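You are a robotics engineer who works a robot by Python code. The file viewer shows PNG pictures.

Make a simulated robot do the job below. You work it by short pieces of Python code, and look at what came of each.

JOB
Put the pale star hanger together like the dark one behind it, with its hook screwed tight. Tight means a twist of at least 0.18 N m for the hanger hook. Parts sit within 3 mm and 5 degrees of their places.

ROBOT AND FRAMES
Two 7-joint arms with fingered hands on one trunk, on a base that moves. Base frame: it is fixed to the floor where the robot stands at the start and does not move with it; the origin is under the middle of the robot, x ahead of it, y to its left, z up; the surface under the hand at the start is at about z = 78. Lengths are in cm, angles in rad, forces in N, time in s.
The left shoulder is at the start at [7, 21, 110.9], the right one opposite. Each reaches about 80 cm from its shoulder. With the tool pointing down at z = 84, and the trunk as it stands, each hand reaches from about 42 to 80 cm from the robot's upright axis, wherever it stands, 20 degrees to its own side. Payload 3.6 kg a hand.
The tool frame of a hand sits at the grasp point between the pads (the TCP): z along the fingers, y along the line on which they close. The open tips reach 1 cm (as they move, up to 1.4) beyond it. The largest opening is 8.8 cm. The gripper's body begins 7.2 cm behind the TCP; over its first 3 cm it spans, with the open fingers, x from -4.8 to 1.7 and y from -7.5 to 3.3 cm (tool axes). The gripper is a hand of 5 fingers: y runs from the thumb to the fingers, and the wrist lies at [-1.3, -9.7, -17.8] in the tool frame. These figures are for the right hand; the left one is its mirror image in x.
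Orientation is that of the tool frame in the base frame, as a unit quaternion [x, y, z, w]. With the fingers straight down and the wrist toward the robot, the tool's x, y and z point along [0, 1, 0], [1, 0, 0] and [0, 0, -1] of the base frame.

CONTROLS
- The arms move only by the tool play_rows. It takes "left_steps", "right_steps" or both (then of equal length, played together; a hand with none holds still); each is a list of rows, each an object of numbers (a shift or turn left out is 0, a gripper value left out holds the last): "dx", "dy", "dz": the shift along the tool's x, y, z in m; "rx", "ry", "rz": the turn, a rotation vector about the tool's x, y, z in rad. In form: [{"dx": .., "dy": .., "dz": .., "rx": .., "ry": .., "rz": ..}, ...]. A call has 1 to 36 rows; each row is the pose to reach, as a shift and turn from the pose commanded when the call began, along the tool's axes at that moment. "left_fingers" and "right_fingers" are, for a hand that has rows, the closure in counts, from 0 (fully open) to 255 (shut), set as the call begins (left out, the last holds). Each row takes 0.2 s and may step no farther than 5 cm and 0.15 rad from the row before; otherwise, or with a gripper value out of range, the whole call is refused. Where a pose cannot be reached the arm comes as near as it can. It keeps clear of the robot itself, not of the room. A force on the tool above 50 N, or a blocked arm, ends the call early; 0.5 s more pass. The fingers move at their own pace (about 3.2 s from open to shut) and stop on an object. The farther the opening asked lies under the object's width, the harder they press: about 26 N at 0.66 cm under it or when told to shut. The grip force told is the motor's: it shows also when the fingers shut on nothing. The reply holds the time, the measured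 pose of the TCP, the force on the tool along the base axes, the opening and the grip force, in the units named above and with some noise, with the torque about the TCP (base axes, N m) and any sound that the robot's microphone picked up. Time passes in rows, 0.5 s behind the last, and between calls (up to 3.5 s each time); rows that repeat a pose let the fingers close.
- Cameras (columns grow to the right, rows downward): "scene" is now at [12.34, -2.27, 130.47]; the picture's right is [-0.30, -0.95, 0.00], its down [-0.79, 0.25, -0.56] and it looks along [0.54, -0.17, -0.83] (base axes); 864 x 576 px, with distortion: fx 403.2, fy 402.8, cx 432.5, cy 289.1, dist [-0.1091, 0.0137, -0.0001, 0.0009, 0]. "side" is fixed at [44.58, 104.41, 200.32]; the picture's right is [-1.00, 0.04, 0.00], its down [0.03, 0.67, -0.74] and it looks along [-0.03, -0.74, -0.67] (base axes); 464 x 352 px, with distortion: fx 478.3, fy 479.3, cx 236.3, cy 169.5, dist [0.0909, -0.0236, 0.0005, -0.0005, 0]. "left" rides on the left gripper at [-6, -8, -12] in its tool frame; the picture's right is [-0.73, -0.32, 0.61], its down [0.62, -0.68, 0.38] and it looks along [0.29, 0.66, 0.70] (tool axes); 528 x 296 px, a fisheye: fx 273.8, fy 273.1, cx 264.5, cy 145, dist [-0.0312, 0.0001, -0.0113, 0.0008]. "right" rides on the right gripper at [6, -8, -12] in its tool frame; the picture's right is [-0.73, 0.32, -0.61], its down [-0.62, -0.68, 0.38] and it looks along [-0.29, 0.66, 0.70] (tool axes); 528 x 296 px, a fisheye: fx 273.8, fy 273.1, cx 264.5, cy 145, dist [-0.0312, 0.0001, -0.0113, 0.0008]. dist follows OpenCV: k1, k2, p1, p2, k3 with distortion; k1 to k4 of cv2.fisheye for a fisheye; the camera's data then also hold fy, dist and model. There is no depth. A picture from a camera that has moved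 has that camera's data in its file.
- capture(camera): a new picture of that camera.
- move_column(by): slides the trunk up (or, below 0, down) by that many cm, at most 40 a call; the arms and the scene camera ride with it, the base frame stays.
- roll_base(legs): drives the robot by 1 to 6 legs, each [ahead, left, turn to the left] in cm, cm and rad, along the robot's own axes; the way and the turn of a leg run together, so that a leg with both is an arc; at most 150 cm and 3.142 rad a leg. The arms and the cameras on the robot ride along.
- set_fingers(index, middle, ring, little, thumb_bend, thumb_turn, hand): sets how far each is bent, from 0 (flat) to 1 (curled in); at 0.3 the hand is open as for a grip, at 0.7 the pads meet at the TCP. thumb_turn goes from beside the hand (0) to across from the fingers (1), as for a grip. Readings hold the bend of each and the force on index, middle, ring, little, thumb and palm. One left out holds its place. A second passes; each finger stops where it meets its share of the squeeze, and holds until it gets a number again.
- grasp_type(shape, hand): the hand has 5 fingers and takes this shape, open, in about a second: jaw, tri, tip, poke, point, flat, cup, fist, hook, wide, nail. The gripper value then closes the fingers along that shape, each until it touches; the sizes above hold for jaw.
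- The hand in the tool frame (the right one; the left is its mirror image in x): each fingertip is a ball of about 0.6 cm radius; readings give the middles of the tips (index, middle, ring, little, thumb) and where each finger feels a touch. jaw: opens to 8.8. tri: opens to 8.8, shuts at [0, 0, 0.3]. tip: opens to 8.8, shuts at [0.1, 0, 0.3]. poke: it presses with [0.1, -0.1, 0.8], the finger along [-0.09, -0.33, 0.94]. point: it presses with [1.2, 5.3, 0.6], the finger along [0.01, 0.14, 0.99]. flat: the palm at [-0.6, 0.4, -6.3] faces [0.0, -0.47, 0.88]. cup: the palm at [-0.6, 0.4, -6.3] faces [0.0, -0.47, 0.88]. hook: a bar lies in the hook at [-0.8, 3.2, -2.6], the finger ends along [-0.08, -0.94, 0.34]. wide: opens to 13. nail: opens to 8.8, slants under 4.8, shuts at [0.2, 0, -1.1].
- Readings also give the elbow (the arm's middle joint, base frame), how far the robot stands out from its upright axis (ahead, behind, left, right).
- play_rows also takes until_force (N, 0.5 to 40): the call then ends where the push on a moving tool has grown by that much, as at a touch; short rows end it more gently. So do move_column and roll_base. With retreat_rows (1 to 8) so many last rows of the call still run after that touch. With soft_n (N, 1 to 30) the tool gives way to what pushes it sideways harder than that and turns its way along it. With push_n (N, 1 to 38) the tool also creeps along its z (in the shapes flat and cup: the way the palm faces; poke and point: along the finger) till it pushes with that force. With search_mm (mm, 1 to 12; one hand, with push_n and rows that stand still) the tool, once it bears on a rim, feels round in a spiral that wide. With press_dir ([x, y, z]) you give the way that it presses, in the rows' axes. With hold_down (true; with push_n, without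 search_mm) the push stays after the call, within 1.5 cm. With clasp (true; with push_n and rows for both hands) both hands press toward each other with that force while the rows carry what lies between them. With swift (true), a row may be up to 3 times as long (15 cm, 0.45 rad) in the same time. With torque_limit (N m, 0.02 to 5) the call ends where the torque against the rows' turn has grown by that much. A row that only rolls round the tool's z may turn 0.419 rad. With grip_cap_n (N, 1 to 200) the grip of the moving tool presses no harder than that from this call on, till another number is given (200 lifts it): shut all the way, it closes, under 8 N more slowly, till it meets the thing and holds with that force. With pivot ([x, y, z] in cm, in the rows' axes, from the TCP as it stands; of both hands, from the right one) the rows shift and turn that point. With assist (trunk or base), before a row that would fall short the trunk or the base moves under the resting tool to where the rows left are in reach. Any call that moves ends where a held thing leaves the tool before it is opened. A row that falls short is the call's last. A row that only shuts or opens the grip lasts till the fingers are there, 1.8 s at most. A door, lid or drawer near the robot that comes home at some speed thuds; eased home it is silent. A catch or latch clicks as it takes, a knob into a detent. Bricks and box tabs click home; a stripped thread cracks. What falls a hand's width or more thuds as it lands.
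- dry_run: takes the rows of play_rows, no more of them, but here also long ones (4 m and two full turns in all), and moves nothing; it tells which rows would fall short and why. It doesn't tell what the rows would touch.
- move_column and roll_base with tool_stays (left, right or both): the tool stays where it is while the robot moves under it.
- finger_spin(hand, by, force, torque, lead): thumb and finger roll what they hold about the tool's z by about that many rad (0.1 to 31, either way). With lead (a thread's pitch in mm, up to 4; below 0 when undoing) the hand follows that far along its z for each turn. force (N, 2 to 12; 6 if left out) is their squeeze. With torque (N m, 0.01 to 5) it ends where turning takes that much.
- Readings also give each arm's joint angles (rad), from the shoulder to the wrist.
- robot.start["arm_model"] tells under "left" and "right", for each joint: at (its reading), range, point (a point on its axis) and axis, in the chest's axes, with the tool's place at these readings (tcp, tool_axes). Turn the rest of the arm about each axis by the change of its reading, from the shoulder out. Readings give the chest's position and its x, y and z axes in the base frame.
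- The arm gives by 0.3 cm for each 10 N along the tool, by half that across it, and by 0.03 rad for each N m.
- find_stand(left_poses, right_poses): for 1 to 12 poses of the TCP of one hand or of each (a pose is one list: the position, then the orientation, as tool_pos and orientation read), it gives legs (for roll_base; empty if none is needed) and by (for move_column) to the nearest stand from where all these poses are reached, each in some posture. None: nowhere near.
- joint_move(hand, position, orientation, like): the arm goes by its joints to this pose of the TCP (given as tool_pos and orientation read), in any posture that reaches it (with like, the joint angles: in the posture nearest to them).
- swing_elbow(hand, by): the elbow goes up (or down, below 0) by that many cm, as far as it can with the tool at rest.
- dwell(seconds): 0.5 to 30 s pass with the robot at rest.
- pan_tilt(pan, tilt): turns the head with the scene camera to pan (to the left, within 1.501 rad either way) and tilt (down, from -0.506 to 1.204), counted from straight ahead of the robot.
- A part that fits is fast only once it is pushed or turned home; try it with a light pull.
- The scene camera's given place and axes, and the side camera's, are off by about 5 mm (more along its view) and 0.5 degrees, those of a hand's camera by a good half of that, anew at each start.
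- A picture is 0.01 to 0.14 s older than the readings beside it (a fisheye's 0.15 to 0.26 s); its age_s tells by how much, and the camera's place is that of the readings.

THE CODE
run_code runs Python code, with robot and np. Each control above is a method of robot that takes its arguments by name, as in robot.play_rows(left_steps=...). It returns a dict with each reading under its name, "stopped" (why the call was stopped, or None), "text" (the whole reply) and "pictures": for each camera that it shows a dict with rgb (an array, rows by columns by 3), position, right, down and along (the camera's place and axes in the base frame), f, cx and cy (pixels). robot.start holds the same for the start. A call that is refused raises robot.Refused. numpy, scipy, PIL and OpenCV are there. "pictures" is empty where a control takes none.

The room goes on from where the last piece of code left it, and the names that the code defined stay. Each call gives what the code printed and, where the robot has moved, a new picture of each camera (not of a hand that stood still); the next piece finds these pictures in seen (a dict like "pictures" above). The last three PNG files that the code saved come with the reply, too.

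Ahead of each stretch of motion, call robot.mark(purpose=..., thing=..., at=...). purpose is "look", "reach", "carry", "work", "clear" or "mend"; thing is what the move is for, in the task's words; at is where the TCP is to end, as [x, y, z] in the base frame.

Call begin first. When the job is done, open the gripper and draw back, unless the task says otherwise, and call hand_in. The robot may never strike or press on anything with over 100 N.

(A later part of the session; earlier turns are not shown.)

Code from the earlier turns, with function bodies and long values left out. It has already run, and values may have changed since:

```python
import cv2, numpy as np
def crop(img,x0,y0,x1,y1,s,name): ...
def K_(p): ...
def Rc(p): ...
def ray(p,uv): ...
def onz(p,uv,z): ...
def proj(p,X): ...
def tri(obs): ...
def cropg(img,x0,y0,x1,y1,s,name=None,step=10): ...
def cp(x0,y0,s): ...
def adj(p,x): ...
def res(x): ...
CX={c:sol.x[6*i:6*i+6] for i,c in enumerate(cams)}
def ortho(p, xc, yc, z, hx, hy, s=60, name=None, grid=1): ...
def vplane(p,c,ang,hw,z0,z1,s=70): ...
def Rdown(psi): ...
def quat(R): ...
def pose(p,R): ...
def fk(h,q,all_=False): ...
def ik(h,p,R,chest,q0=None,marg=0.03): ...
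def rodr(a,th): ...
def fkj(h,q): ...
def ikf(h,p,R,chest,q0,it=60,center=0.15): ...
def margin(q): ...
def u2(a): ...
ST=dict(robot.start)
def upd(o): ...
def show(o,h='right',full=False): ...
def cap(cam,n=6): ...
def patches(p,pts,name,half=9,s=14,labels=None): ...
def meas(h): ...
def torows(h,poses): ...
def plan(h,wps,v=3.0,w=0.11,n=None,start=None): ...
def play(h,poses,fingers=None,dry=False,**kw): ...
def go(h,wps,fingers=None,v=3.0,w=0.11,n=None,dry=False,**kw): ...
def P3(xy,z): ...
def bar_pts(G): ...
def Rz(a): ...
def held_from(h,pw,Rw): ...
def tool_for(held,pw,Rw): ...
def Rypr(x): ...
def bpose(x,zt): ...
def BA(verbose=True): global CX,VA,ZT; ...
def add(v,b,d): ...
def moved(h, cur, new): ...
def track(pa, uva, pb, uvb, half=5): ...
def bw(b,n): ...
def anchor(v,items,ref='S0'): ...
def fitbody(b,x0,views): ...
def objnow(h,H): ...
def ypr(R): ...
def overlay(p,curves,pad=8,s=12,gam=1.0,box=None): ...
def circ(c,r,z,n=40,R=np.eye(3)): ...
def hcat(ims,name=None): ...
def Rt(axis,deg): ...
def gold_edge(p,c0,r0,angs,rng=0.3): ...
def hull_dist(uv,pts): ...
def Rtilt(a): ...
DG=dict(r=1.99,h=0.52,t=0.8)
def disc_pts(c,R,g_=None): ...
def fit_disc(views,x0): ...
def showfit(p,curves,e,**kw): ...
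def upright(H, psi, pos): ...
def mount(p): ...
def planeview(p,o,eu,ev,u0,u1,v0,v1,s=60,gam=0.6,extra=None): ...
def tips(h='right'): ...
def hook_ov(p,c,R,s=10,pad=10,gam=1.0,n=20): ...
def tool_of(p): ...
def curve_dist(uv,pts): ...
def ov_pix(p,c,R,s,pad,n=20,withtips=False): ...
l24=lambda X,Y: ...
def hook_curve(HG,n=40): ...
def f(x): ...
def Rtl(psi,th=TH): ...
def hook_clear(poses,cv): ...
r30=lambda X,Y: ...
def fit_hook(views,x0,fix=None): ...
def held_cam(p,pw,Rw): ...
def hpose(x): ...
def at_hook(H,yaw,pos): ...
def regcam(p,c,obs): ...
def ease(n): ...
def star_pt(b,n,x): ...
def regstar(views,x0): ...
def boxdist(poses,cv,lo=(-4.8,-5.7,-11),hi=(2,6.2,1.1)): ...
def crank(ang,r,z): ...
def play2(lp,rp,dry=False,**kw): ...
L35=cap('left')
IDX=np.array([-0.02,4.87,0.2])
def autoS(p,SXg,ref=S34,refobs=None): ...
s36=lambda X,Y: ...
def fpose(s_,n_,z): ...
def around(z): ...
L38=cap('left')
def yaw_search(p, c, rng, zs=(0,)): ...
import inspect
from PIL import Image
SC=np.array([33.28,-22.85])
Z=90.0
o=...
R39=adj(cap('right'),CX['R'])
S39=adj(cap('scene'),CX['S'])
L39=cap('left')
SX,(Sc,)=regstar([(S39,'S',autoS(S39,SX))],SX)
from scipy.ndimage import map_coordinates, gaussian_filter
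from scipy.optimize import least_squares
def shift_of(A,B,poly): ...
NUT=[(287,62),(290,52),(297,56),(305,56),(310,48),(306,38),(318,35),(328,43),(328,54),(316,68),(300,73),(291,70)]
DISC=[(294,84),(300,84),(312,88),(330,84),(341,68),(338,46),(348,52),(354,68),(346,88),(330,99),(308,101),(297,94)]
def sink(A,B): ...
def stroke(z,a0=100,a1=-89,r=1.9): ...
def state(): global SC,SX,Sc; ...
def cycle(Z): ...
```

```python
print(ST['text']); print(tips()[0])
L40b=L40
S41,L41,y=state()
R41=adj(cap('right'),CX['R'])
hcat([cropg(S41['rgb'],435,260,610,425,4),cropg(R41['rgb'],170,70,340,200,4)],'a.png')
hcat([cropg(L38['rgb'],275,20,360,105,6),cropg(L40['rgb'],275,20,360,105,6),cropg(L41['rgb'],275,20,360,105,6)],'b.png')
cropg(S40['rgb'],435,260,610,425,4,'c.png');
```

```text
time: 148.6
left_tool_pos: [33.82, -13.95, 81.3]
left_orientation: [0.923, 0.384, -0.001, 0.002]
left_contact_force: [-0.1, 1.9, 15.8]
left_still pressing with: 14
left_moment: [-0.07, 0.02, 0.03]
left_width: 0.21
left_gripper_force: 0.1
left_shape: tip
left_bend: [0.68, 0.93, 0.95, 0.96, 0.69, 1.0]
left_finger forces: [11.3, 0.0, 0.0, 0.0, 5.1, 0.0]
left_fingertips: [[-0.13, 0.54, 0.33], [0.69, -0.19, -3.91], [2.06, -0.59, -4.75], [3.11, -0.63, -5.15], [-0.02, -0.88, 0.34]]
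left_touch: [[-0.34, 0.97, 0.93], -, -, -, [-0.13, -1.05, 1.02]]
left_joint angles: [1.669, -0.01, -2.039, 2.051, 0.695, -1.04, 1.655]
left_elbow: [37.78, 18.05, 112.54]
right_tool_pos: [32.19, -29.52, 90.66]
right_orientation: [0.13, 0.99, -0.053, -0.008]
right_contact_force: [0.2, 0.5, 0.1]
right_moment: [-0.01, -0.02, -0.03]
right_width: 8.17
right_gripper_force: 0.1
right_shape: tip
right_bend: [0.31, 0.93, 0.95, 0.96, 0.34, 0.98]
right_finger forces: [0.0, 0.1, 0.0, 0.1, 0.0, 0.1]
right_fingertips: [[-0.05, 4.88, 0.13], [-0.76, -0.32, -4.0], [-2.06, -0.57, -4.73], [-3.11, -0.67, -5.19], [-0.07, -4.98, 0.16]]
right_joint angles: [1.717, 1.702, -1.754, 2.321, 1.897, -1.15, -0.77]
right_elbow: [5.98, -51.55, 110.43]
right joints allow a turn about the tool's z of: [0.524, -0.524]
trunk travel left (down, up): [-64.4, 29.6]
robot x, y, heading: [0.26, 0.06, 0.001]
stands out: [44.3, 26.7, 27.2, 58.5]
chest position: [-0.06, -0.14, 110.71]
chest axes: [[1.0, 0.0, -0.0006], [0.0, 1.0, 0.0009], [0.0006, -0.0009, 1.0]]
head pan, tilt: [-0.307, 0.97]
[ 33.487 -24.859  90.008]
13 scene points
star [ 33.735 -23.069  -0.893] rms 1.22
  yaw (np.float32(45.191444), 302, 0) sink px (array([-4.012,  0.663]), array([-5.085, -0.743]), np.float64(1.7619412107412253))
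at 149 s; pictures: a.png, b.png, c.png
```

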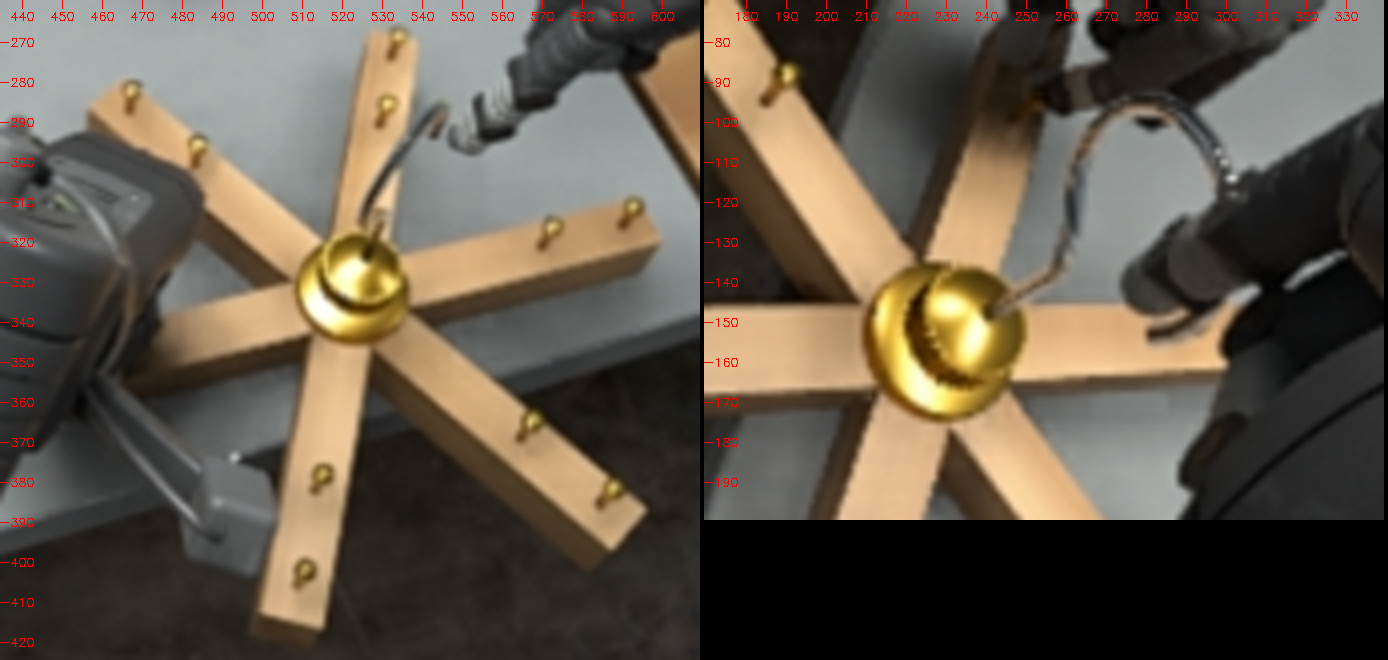

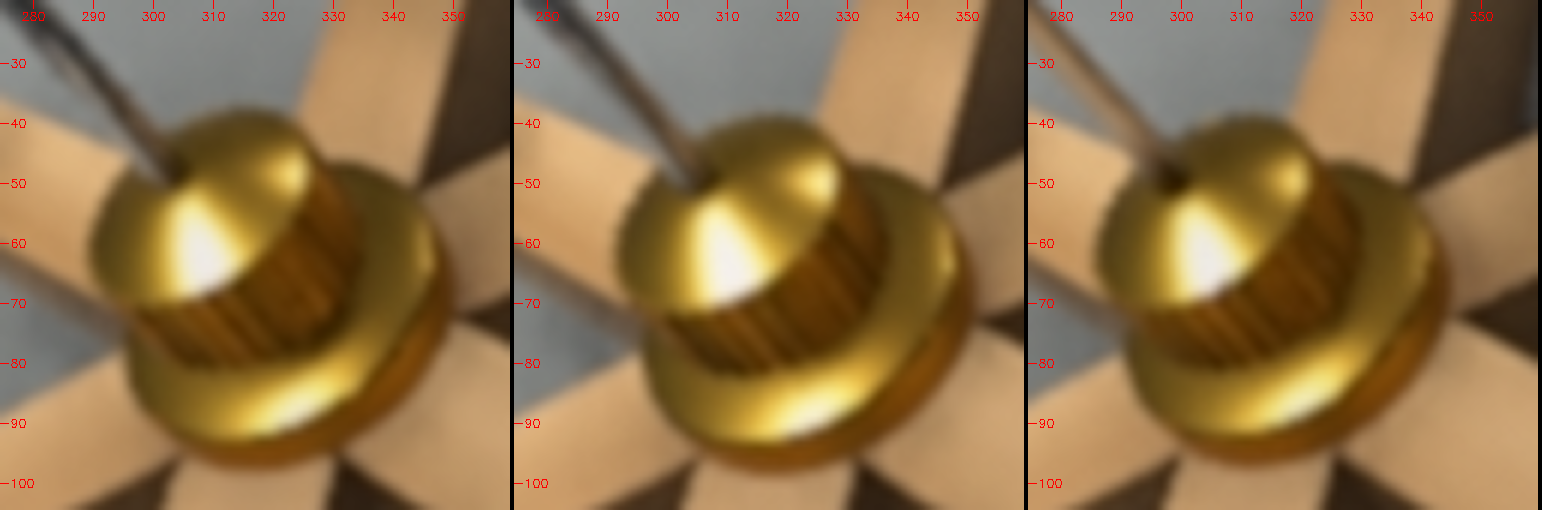

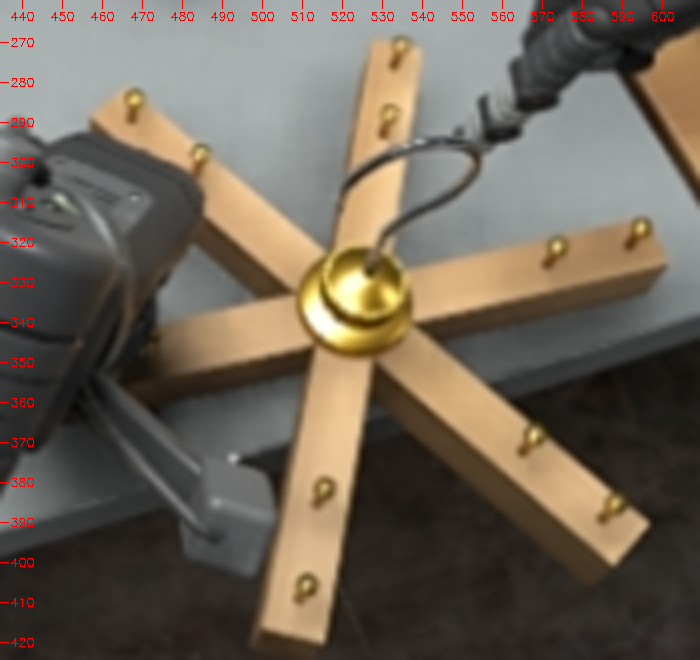

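```python
L41=cap('left',16); R41=adj(cap('right',12),CX['R'])
def sharp(p,s=1.2,k=1.0): 
    f=p['f32']; return np.clip(f+k*(f-cv2.GaussianBlur(f,(0,0),s)),0,255)
cropg(255*(sharp(L41)/255)**0.75,275,28,355,104,13,'a.png',5)
cropg(255*(sharp(R41)/255)**0.8,200,125,260,185,16,'b.png',5)
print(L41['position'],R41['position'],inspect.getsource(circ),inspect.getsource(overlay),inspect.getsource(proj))
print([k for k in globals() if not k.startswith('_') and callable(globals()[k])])
```

```text
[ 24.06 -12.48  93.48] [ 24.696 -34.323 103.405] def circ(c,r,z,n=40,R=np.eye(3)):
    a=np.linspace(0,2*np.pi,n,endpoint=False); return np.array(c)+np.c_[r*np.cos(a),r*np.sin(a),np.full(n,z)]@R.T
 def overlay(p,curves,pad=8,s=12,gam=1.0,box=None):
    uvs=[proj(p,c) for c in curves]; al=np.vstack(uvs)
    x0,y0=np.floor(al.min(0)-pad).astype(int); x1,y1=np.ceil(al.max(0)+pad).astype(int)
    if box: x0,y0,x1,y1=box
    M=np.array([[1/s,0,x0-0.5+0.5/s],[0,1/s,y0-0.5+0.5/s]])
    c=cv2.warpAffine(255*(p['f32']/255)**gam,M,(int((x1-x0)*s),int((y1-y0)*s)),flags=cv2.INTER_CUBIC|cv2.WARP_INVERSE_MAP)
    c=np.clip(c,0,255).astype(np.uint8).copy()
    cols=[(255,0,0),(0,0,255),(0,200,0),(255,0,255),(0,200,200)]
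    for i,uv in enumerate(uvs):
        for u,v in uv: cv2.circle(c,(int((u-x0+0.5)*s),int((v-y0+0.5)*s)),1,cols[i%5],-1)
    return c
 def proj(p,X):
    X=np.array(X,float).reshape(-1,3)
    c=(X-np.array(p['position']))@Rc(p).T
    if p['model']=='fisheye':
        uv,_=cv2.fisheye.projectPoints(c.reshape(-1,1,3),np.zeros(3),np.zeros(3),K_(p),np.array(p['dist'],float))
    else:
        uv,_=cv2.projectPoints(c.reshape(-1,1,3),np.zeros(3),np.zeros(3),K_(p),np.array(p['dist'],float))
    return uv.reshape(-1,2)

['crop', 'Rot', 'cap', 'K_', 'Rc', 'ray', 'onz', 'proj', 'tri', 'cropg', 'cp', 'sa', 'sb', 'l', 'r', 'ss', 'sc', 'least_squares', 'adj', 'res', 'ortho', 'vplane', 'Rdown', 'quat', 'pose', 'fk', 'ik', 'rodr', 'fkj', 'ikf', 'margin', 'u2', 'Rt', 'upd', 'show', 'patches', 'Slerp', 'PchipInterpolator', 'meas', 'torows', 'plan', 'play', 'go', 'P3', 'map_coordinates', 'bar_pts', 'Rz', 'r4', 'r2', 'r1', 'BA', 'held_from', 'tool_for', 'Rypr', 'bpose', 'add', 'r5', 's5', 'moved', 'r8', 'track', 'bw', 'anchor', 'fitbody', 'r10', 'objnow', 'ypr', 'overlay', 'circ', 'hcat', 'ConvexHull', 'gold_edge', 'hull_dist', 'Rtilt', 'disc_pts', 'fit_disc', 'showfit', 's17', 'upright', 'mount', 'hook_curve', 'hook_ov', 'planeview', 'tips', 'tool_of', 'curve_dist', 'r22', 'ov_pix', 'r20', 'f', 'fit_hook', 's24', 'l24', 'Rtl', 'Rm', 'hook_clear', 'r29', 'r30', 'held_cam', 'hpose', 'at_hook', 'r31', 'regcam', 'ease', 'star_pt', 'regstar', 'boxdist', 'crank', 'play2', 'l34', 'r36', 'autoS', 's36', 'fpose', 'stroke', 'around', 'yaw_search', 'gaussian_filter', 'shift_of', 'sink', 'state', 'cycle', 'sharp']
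at 149 s; pictures: a.png, b.png
```

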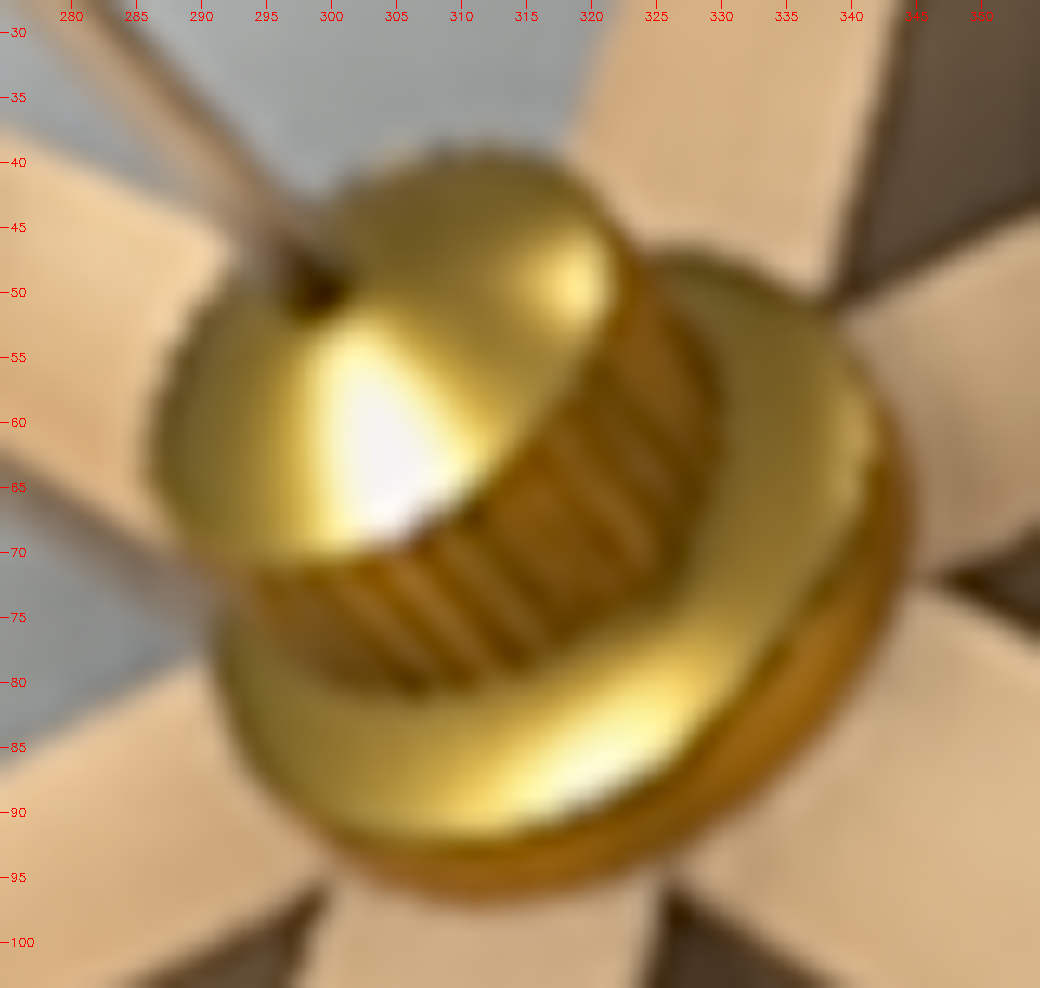

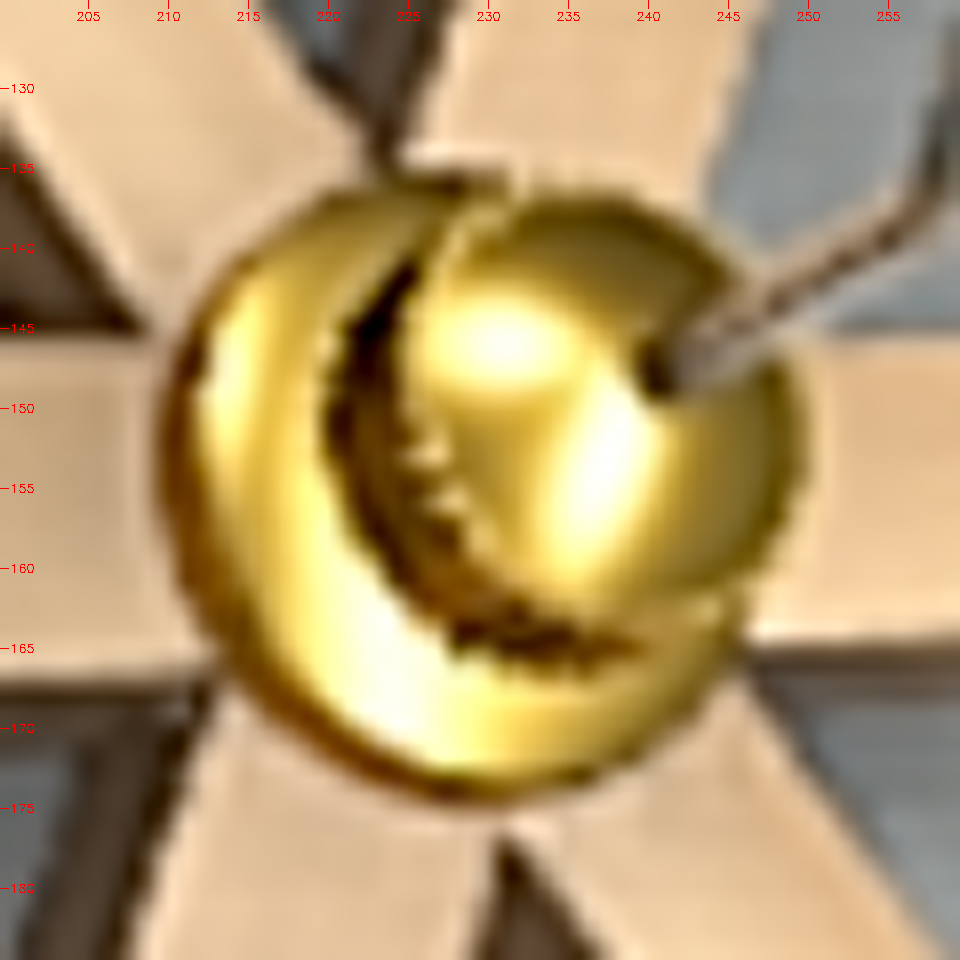

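```python
c_=cp(275,28,13)
E={'db':[(360,878),(420,900),(490,907),(560,898),(630,872),(700,835),(770,778),(830,710),(880,635),(910,555),(914,490)],
   'dt':[(218,670),(232,725),(275,790),(330,828),(400,846),(480,843),(560,822),(640,785),(720,725),(790,640),(845,555),(875,480),(875,400),(840,330),(780,282),(720,255)],
   'nb':[(300,672),(360,697),(430,701),(500,688),(560,660),(620,622),(675,575),(708,510),(724,440),(720,380)],
   'nt':[(200,548),(250,570),(320,568),(400,542),(480,492),(545,420),(595,350),(618,280),(605,215),(555,165),(480,150),(410,165),(205,310),(170,380),(155,450),(165,505)]}
E={k:np.array([c_(*q) for q in v]) for k,v in E.items()}
from scipy.spatial import cKDTree
def cd(p,c,r,z,pts):
    uv=proj(p,circ(c,r,z,360)); cen=uv.mean(0); d,i=cKDTree(uv).query(pts)
    t=uv[(i+1)%360]-uv[i-1]; n=np.c_[t[:,1],-t[:,0]]; n/=np.linalg.norm(n,axis=1)[:,None]
    return ((pts-uv[i])*n).sum(1)
def rg(x):
    c=[x[0],x[1],80.27]
    return np.r_[cd(L41,c,x[2],0,E['db']),cd(L41,c,x[2],x[3],E['dt']),cd(L41,c,x[4],x[5],E['nb']),cd(L41,c,x[4],x[6],E['nt'])]
s_=least_squares(rg,[33.7,-23.0,2.0,0.4,1.36,0.9,2.1]); print(s_.x,np.sqrt((s_.fun**2).mean()))
x=s_.x; c=[x[0],x[1],80.27]
Image.fromarray(overlay(L41,[circ(c,x[2],0,60),circ(c,x[2],x[3],60),circ(c,x[4],x[5],60),circ(c,x[4],x[6],60)],s=12,gam=0.75)).save('a.png')
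print([ (k,globals()[k]) for k in ('HH','TH') ])
```

```text
[ 33.869 -23.117   2.003   0.545   1.37    0.929   2.147] 0.28116934013258865
[('HH', (array([-0.516, -0.035,  1.357]), array([[-0.141, -0.925,  0.352],
       [-0.99 ,  0.142, -0.022],
       [-0.03 , -0.352, -0.936]]))), ('TH', 22)]
at 149 s; pictures: a.png
```

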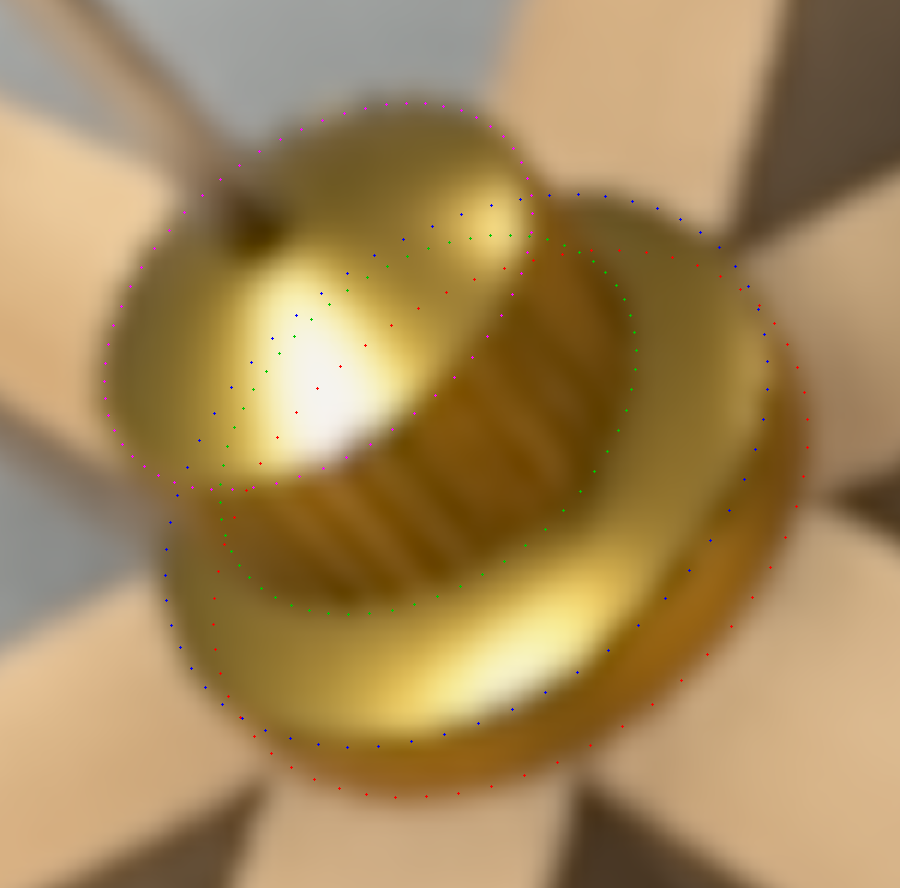

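```python
def cpose(ang,r,z,psi):
    R=Rdown(psi)@Rt('x',6); return (P3(SC+r*u2(ang),z)-R@IDX,R)
Z=89.7; RR=1.7
N=7
free=[cpose(-98+(-208+98)*u,1.8+0.25*np.sin(np.pi*u)-0.1*u,90.0+(Z-90.0)*u,75+40*u) for u in np.arange(1,N+1)/N]
st=[cpose(152+(-68-152)*u,RR,Z,115-55*u) for u in np.arange(1,16)/15]
play('right',free+st,dry=True)
Image.fromarray(hook_ov(R41,P3(SX,81.2),Rz(302),s=7)).save('a.png')
```

```text
every row is in reach
right fingertips at the last pose, as now bent (base frame): [[34.4, -24.5, 89.8], [32.7, -29.0, 94.6], [33.8, -29.7, 95.3], [34.6, -30.4, 95.8], [29.5, -33.0, 91.0]]
at 149 s; pictures: scene, side, a.png
```

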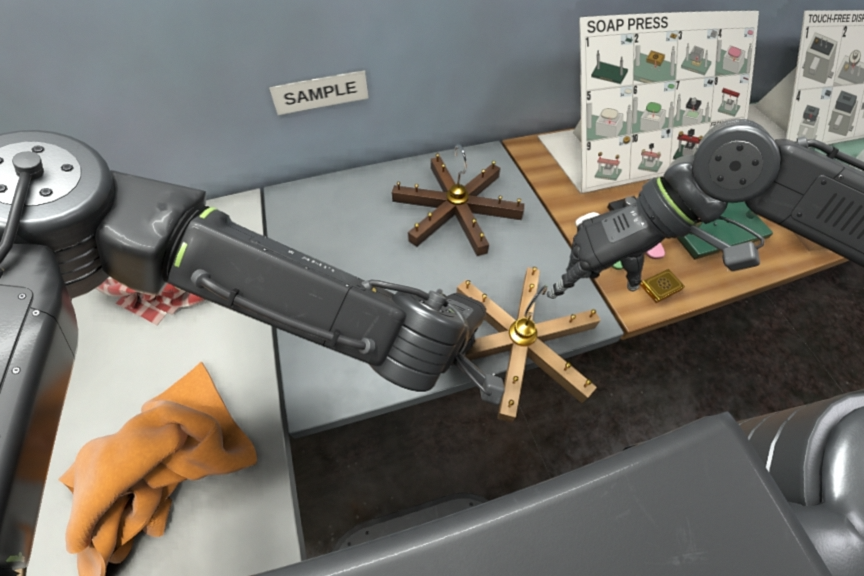

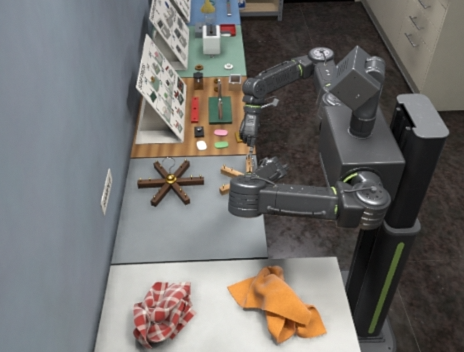

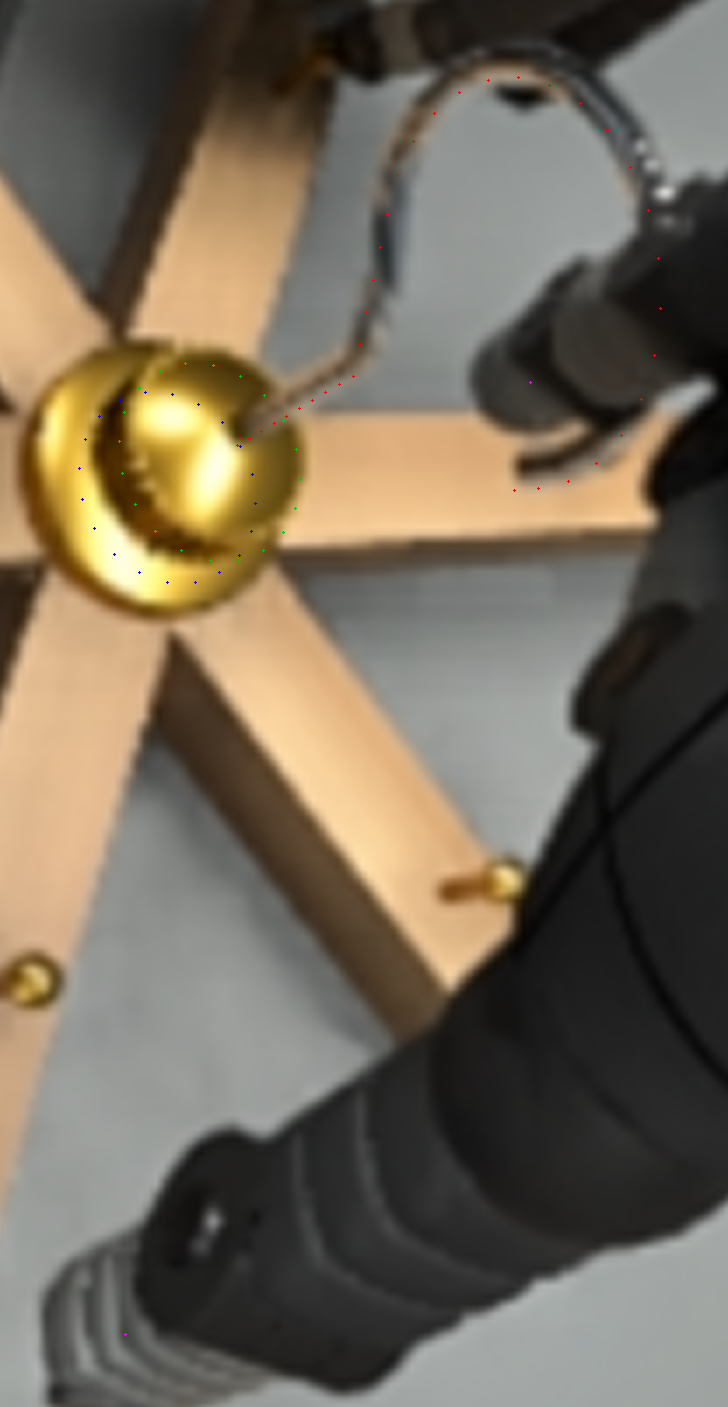

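```python
def rep(o,nm=''):
    print(nm,o['time'],o['stopped'],'F',o['right_contact_force'],'M',o['right_moment'],o['right_finger forces'],o.get('right_touch'),tips()[0],'| left',o['left_contact_force'],o['left_moment'],o['left_tool_pos'],o.get('sound'))
robot.mark(purpose='work',thing='hanger hook',at=[float(v) for v in st[-1][0]])
o=play('right',free); rep(o,'free')
if not o['stopped'] and np.linalg.norm(o['right_contact_force'])<3:
    o=play('right',st,until_force=5); rep(o,'stroke')
S42,L42,y=state()
R42=adj(cap('right'),CX['R'])
hcat([cropg(S42['rgb'],435,260,610,425,4),cropg(R42['rgb'],170,70,340,200,4)],'a.png')
hcat([cropg(L41['rgb'],275,20,360,105,6),cropg(L42['rgb'],275,20,360,105,6)],'b.png');
```

```text
rows 7 err [0.086 0.12  0.202] [0.08  0.191 0.337]
free 150.8 None F [0.1, 0.5, 0.0] M [-0.03, 0.0, 0.01] [0.1, 0.0, 0.1, 0.1, 0.0, 0.0] None [ 32.312 -22.134  89.983] | left [-0.6, 1.9, 15.2] [-0.1, -0.03, -0.03] [33.82, -13.99, 81.33] None
rows 15 err [-0.133  0.031  0.162] [-0.07  -0.049 -0.073]
stroke 155.5 None F [0.6, -4.4, 0.5] M [0.03, 0.0, -0.07] [3.3, 0.1, 0.0, 0.1, 0.0, 0.0] [[0.45, 4.29, -0.16], None, None, None, None] [ 33.667 -25.535  89.793] | left [0.4, 0.3, 14.6] [-0.03, 0.03, -0.01] [33.98, -14.12, 81.41] None
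13 scene points
star [ 33.751 -23.076  -0.775] rms 1.06
  yaw (np.float32(48.670055), 86, -0.1) sink px (array([-2.785,  2.273]), array([-4.728,  0.121]), np.float64(2.8825957394989783))
at 158 s; pictures: scene, right, side, a.png, b.png
```

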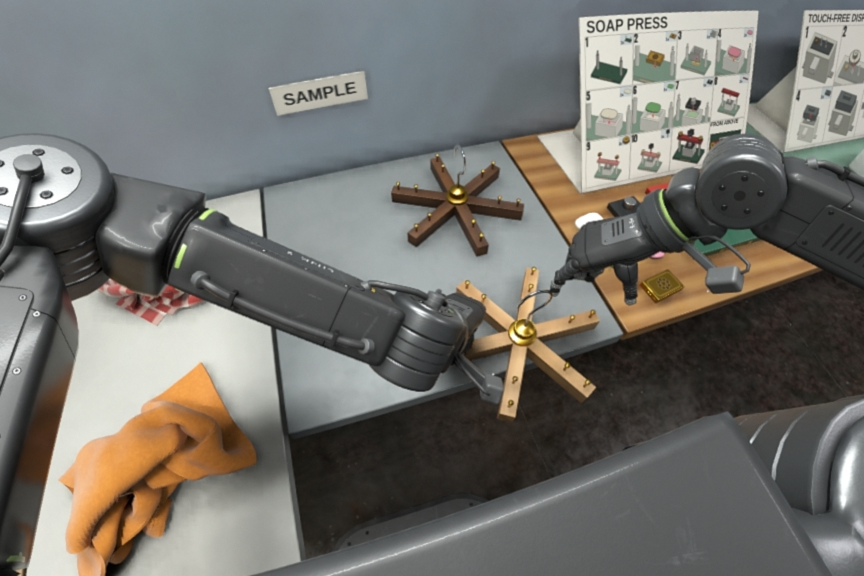

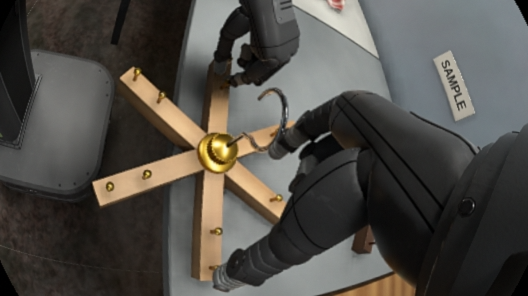

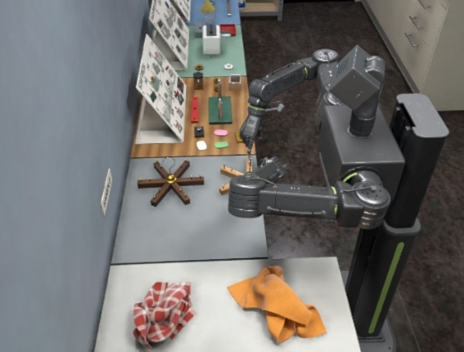

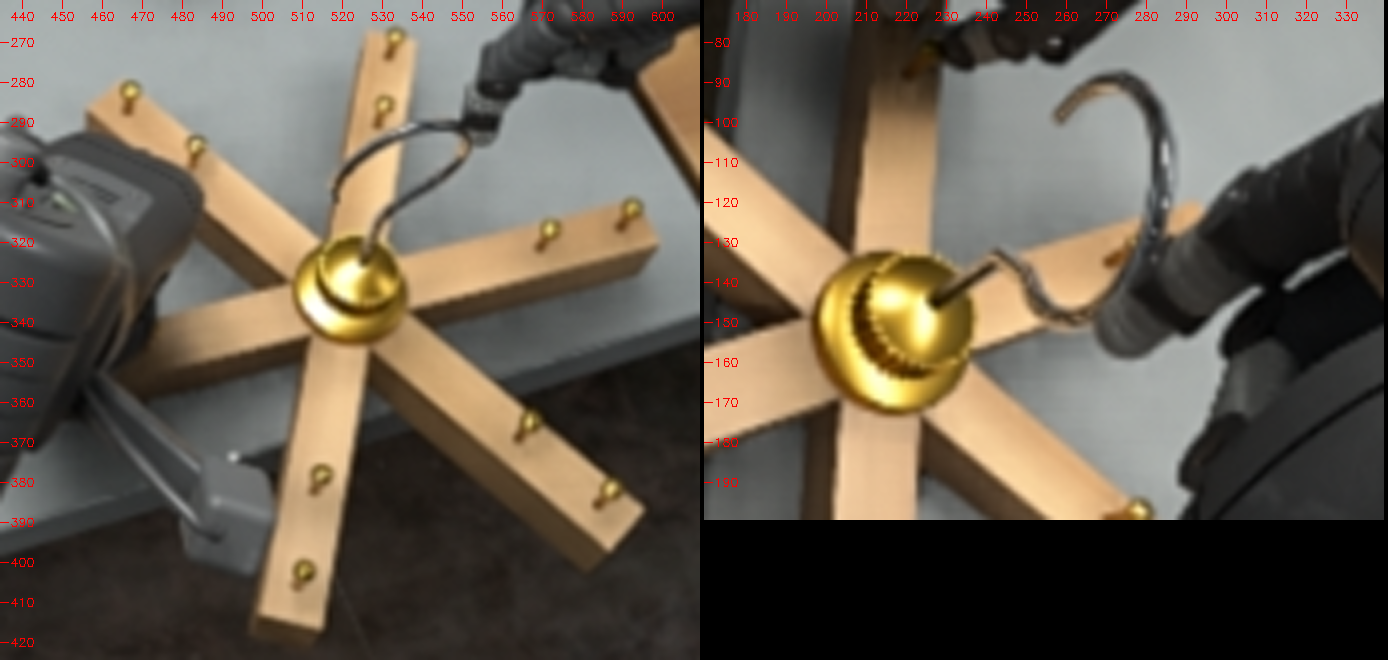

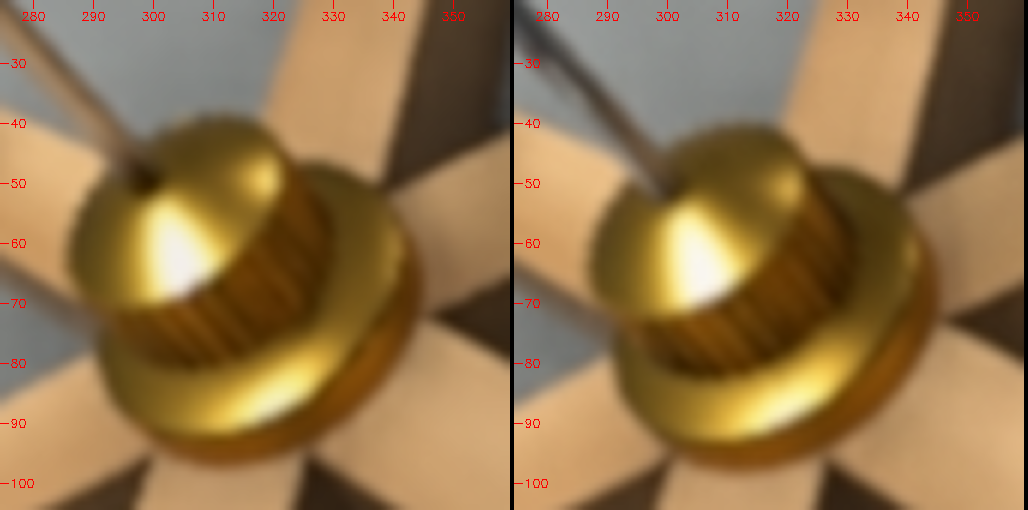

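```python
Z=89.3; RR=1.6
way=[(-80,2.6),(-90,3.5),(-110,3.55),(-140,2.8),(-180,2.15),(-215,1.8),(-240,1.6)]
free=[cpose(a,r,89.7+(Z-89.7)*(i+1)/7,60+40*(i+1)/7) for i,(a,r) in enumerate(way)]
st=[cpose(120+(-40-120)*u,RR,Z,100-45*u) for u in np.arange(1,12)/11]
robot.mark(purpose='work',thing='hanger hook',at=[float(v) for v in st[-1][0]])
o=play('right',free); rep(o,'free'); print(o['right_fingertips'][0],o['right_bend'])
S43a,L43a,y=state()
if not o['stopped'] and np.linalg.norm(o['right_contact_force'])<3 and 70<y[1]<95:
    o=play('right',st,until_force=5); rep(o,'stroke'); print(o['right_fingertips'][0],o['right_bend'])
S43,L43,y=state()
R43=adj(cap('right'),CX['R'])
hcat([cropg(S43['rgb'],435,260,610,425,4),cropg(R43['rgb'],170,70,340,200,4)],'a.png')
hcat([cropg(L43a['rgb'],275,20,360,105,6),cropg(L43['rgb'],275,20,360,105,6)],'b.png');
```

```text
rows 7 err [-0.229  0.153  0.142] [-0.228  0.171  0.212]
free 159.9 None F [0.7, 0.6, -0.1] M [0.03, 0.0, -0.01] [0.0, 0.1, 0.0, 0.0, 0.0, 0.1] None [ 32.712 -21.481  89.419] | left [1.0, 1.3, 14.1] [-0.15, -0.08, -0.02] [33.97, -14.1, 81.42] None
[-0.04, 4.93, 0.2] [0.3, 0.93, 0.95, 0.96, 0.34, 0.98]
12 scene points
star [ 33.713 -23.085  -0.774] rms 0.98
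  yaw (np.float32(40.044918), 88, 0) sink px (array([-2.706,  2.253]), array([-4.612, -0.024]), np.float64(2.9580915554713214))
rows 11 err [0.196 0.223 0.062] [0.126 0.019 0.52 ]
stroke 162.8 None F [1.2, 1.8, 0.7] M [0.0, 0.02, 0.0] [2.2, 0.0, 0.0, 0.1, 0.0, 0.0] [[0.49, 4.03, -0.86], None, None, None, None] [ 34.874 -24.236  89.367] | left [-0.5, -2.7, 13.7] [-0.18, -0.05, 0.0] [33.95, -14.13, 81.45] None
[-0.02, 4.41, 0.25] [0.36, 0.93, 0.95, 0.96, 0.34, 0.97]
13 scene points
star [ 33.829 -23.2    -0.433] rms 1.1
  yaw (np.float32(41.735397), 280, -0.2) sink px (array([-3.579,  1.709]), array([-6.023, -1.136]), np.float64(3.7342074639139464))
at 165 s; pictures: scene, right, side, a.png, b.png
```

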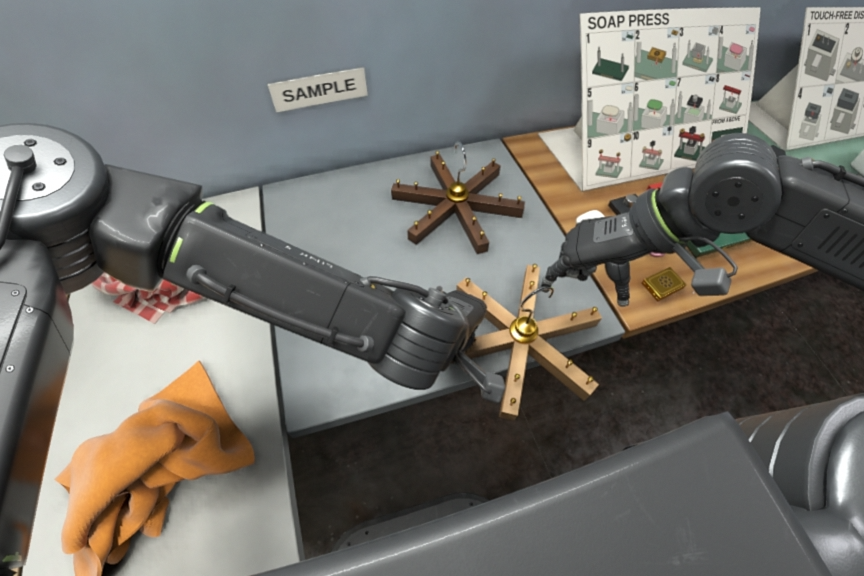

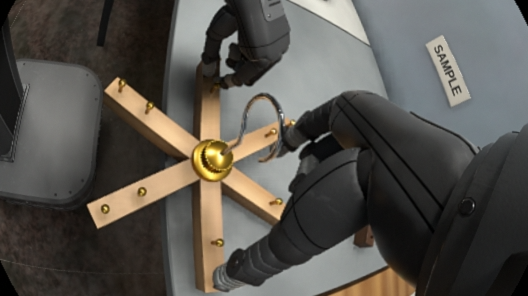

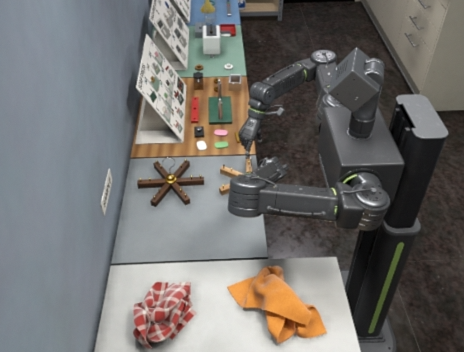

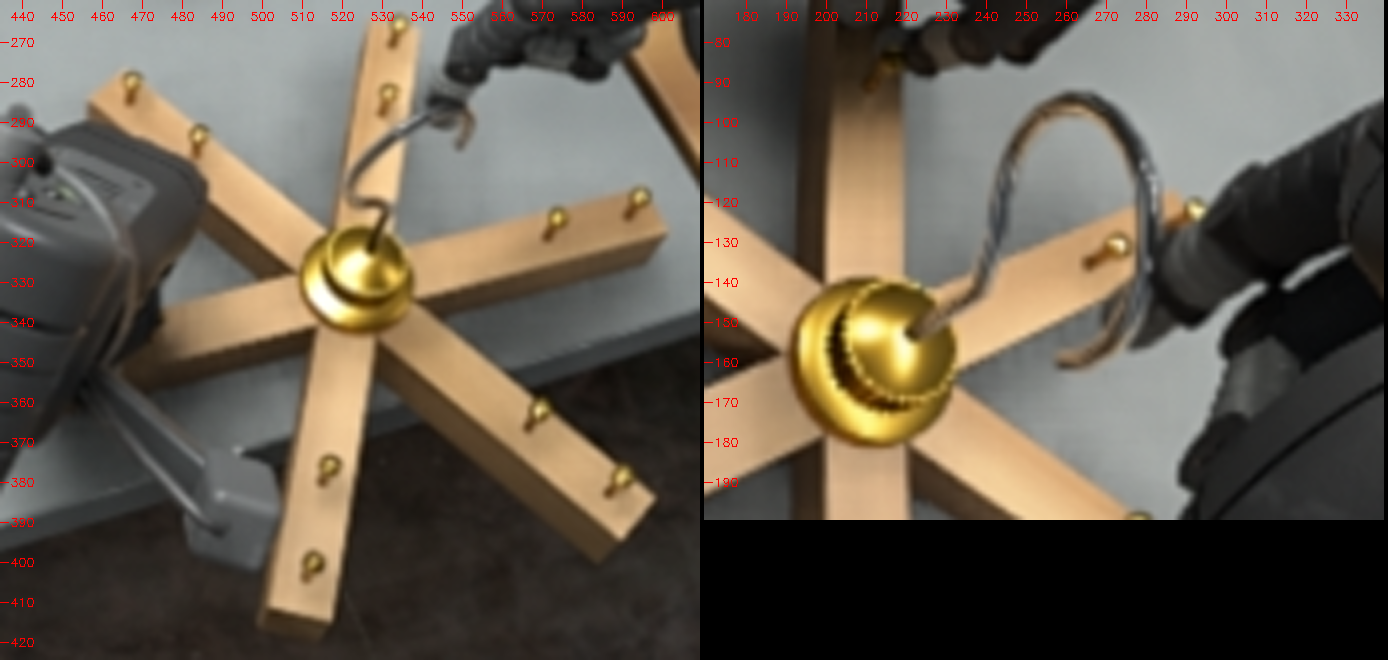

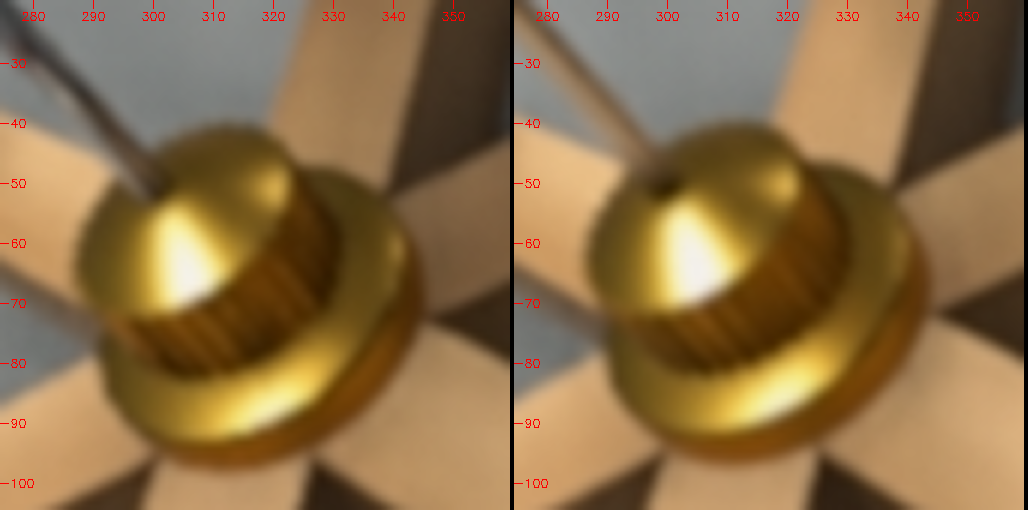

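```python
def cycle2(phi,Z,RR=1.6):
    # phi: direction of the bow's arm that points to the left
    e=phi-180
    way=[(e+22,2.6),(e+8,3.5),(e-15,3.55),(e-45,2.8),(e-80,2.15),(e-115,1.8),(e-145,RR)]
    free=[cpose(a,r,Z,55+53*(i+1)/7) for i,(a,r) in enumerate(way)]
    st=[cpose(phi+35+(-40-phi-35)*u,RR,Z,108-53*u) for u in np.arange(1,13)/12]
    robot.mark(purpose='work',thing='hanger hook',at=[float(v) for v in st[-1][0]])
    o=play('right',free); rep(o,'free')
    if o['stopped'] or np.linalg.norm(o['right_contact_force'])>3: return False
    o=play('right',st,until_force=5); rep(o,'stroke'); print(o['right_fingertips'][0],o['right_bend'])
    return not o['stopped'] and o['right_finger forces'][0]<3.3
Z=89.25
for k in range(2):
    ok=cycle2(y[1]%180,Z); S44,L44,y=state()
    if not ok or abs(y[1]%180-100)>12 or y[0]<36: break
    Z-=0.06
R44=adj(cap('right'),CX['R'])
hcat([cropg(S44['rgb'],435,260,610,425,4),cropg(R44['rgb'],170,70,340,200,4)],'a.png')
hcat([cropg(L43['rgb'],275,20,360,105,6),cropg(L44['rgb'],275,20,360,105,6)],'b.png');print(DG)
```

```text
rows 7 err [-0.019  0.061  0.092] [-0.189  0.222 -0.033]
free 167.2 None F [0.6, 0.2, 0.2] M [-0.03, 0.02, 0.01] [0.1, 0.1, 0.0, 0.0, 0.1, 0.0] None [ 32.604 -22.004  89.4  ] | left [2.2, -1.0, 13.1] [-0.05, -0.04, 0.02] [33.98, -14.1, 81.38] None
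rows 12 err [1.718 1.907 0.162] [ 0.024  0.326 34.41 ]
stroke 169.0 stopped in row 7 (right hand): the force on the tool changed by as much as was asked; the commanded pose now lies on the row's line, as far along as the tool got F [-3.0, -0.9, -0.6] M [-0.03, 0.01, 0.1] [2.7, 0.1, 0.0, 0.1, 0.0, 0.1] [[-0.38, 4.17, -0.99], None, None, None, None] [ 34.185 -21.498  89.431] | left [3.1, -0.9, 12.5] [-0.06, -0.02, 0.04] [33.99, -14.02, 81.55] None
[-0.15, 4.81, 0.18] [0.31, 0.93, 0.95, 0.96, 0.34, 0.98]
12 scene points
star [ 34.325 -23.242   1.982] rms 1.26
  yaw (np.float32(41.229336), 266, 0) sink px (array([-9.421,  1.568]), array([-11.226,  -3.197]), np.float64(4.835743470783007))
{'r': 1.975, 'h': 0.52, 't': 0.8}
at 170 s; pictures: scene, right, side, a.png, b.png
```

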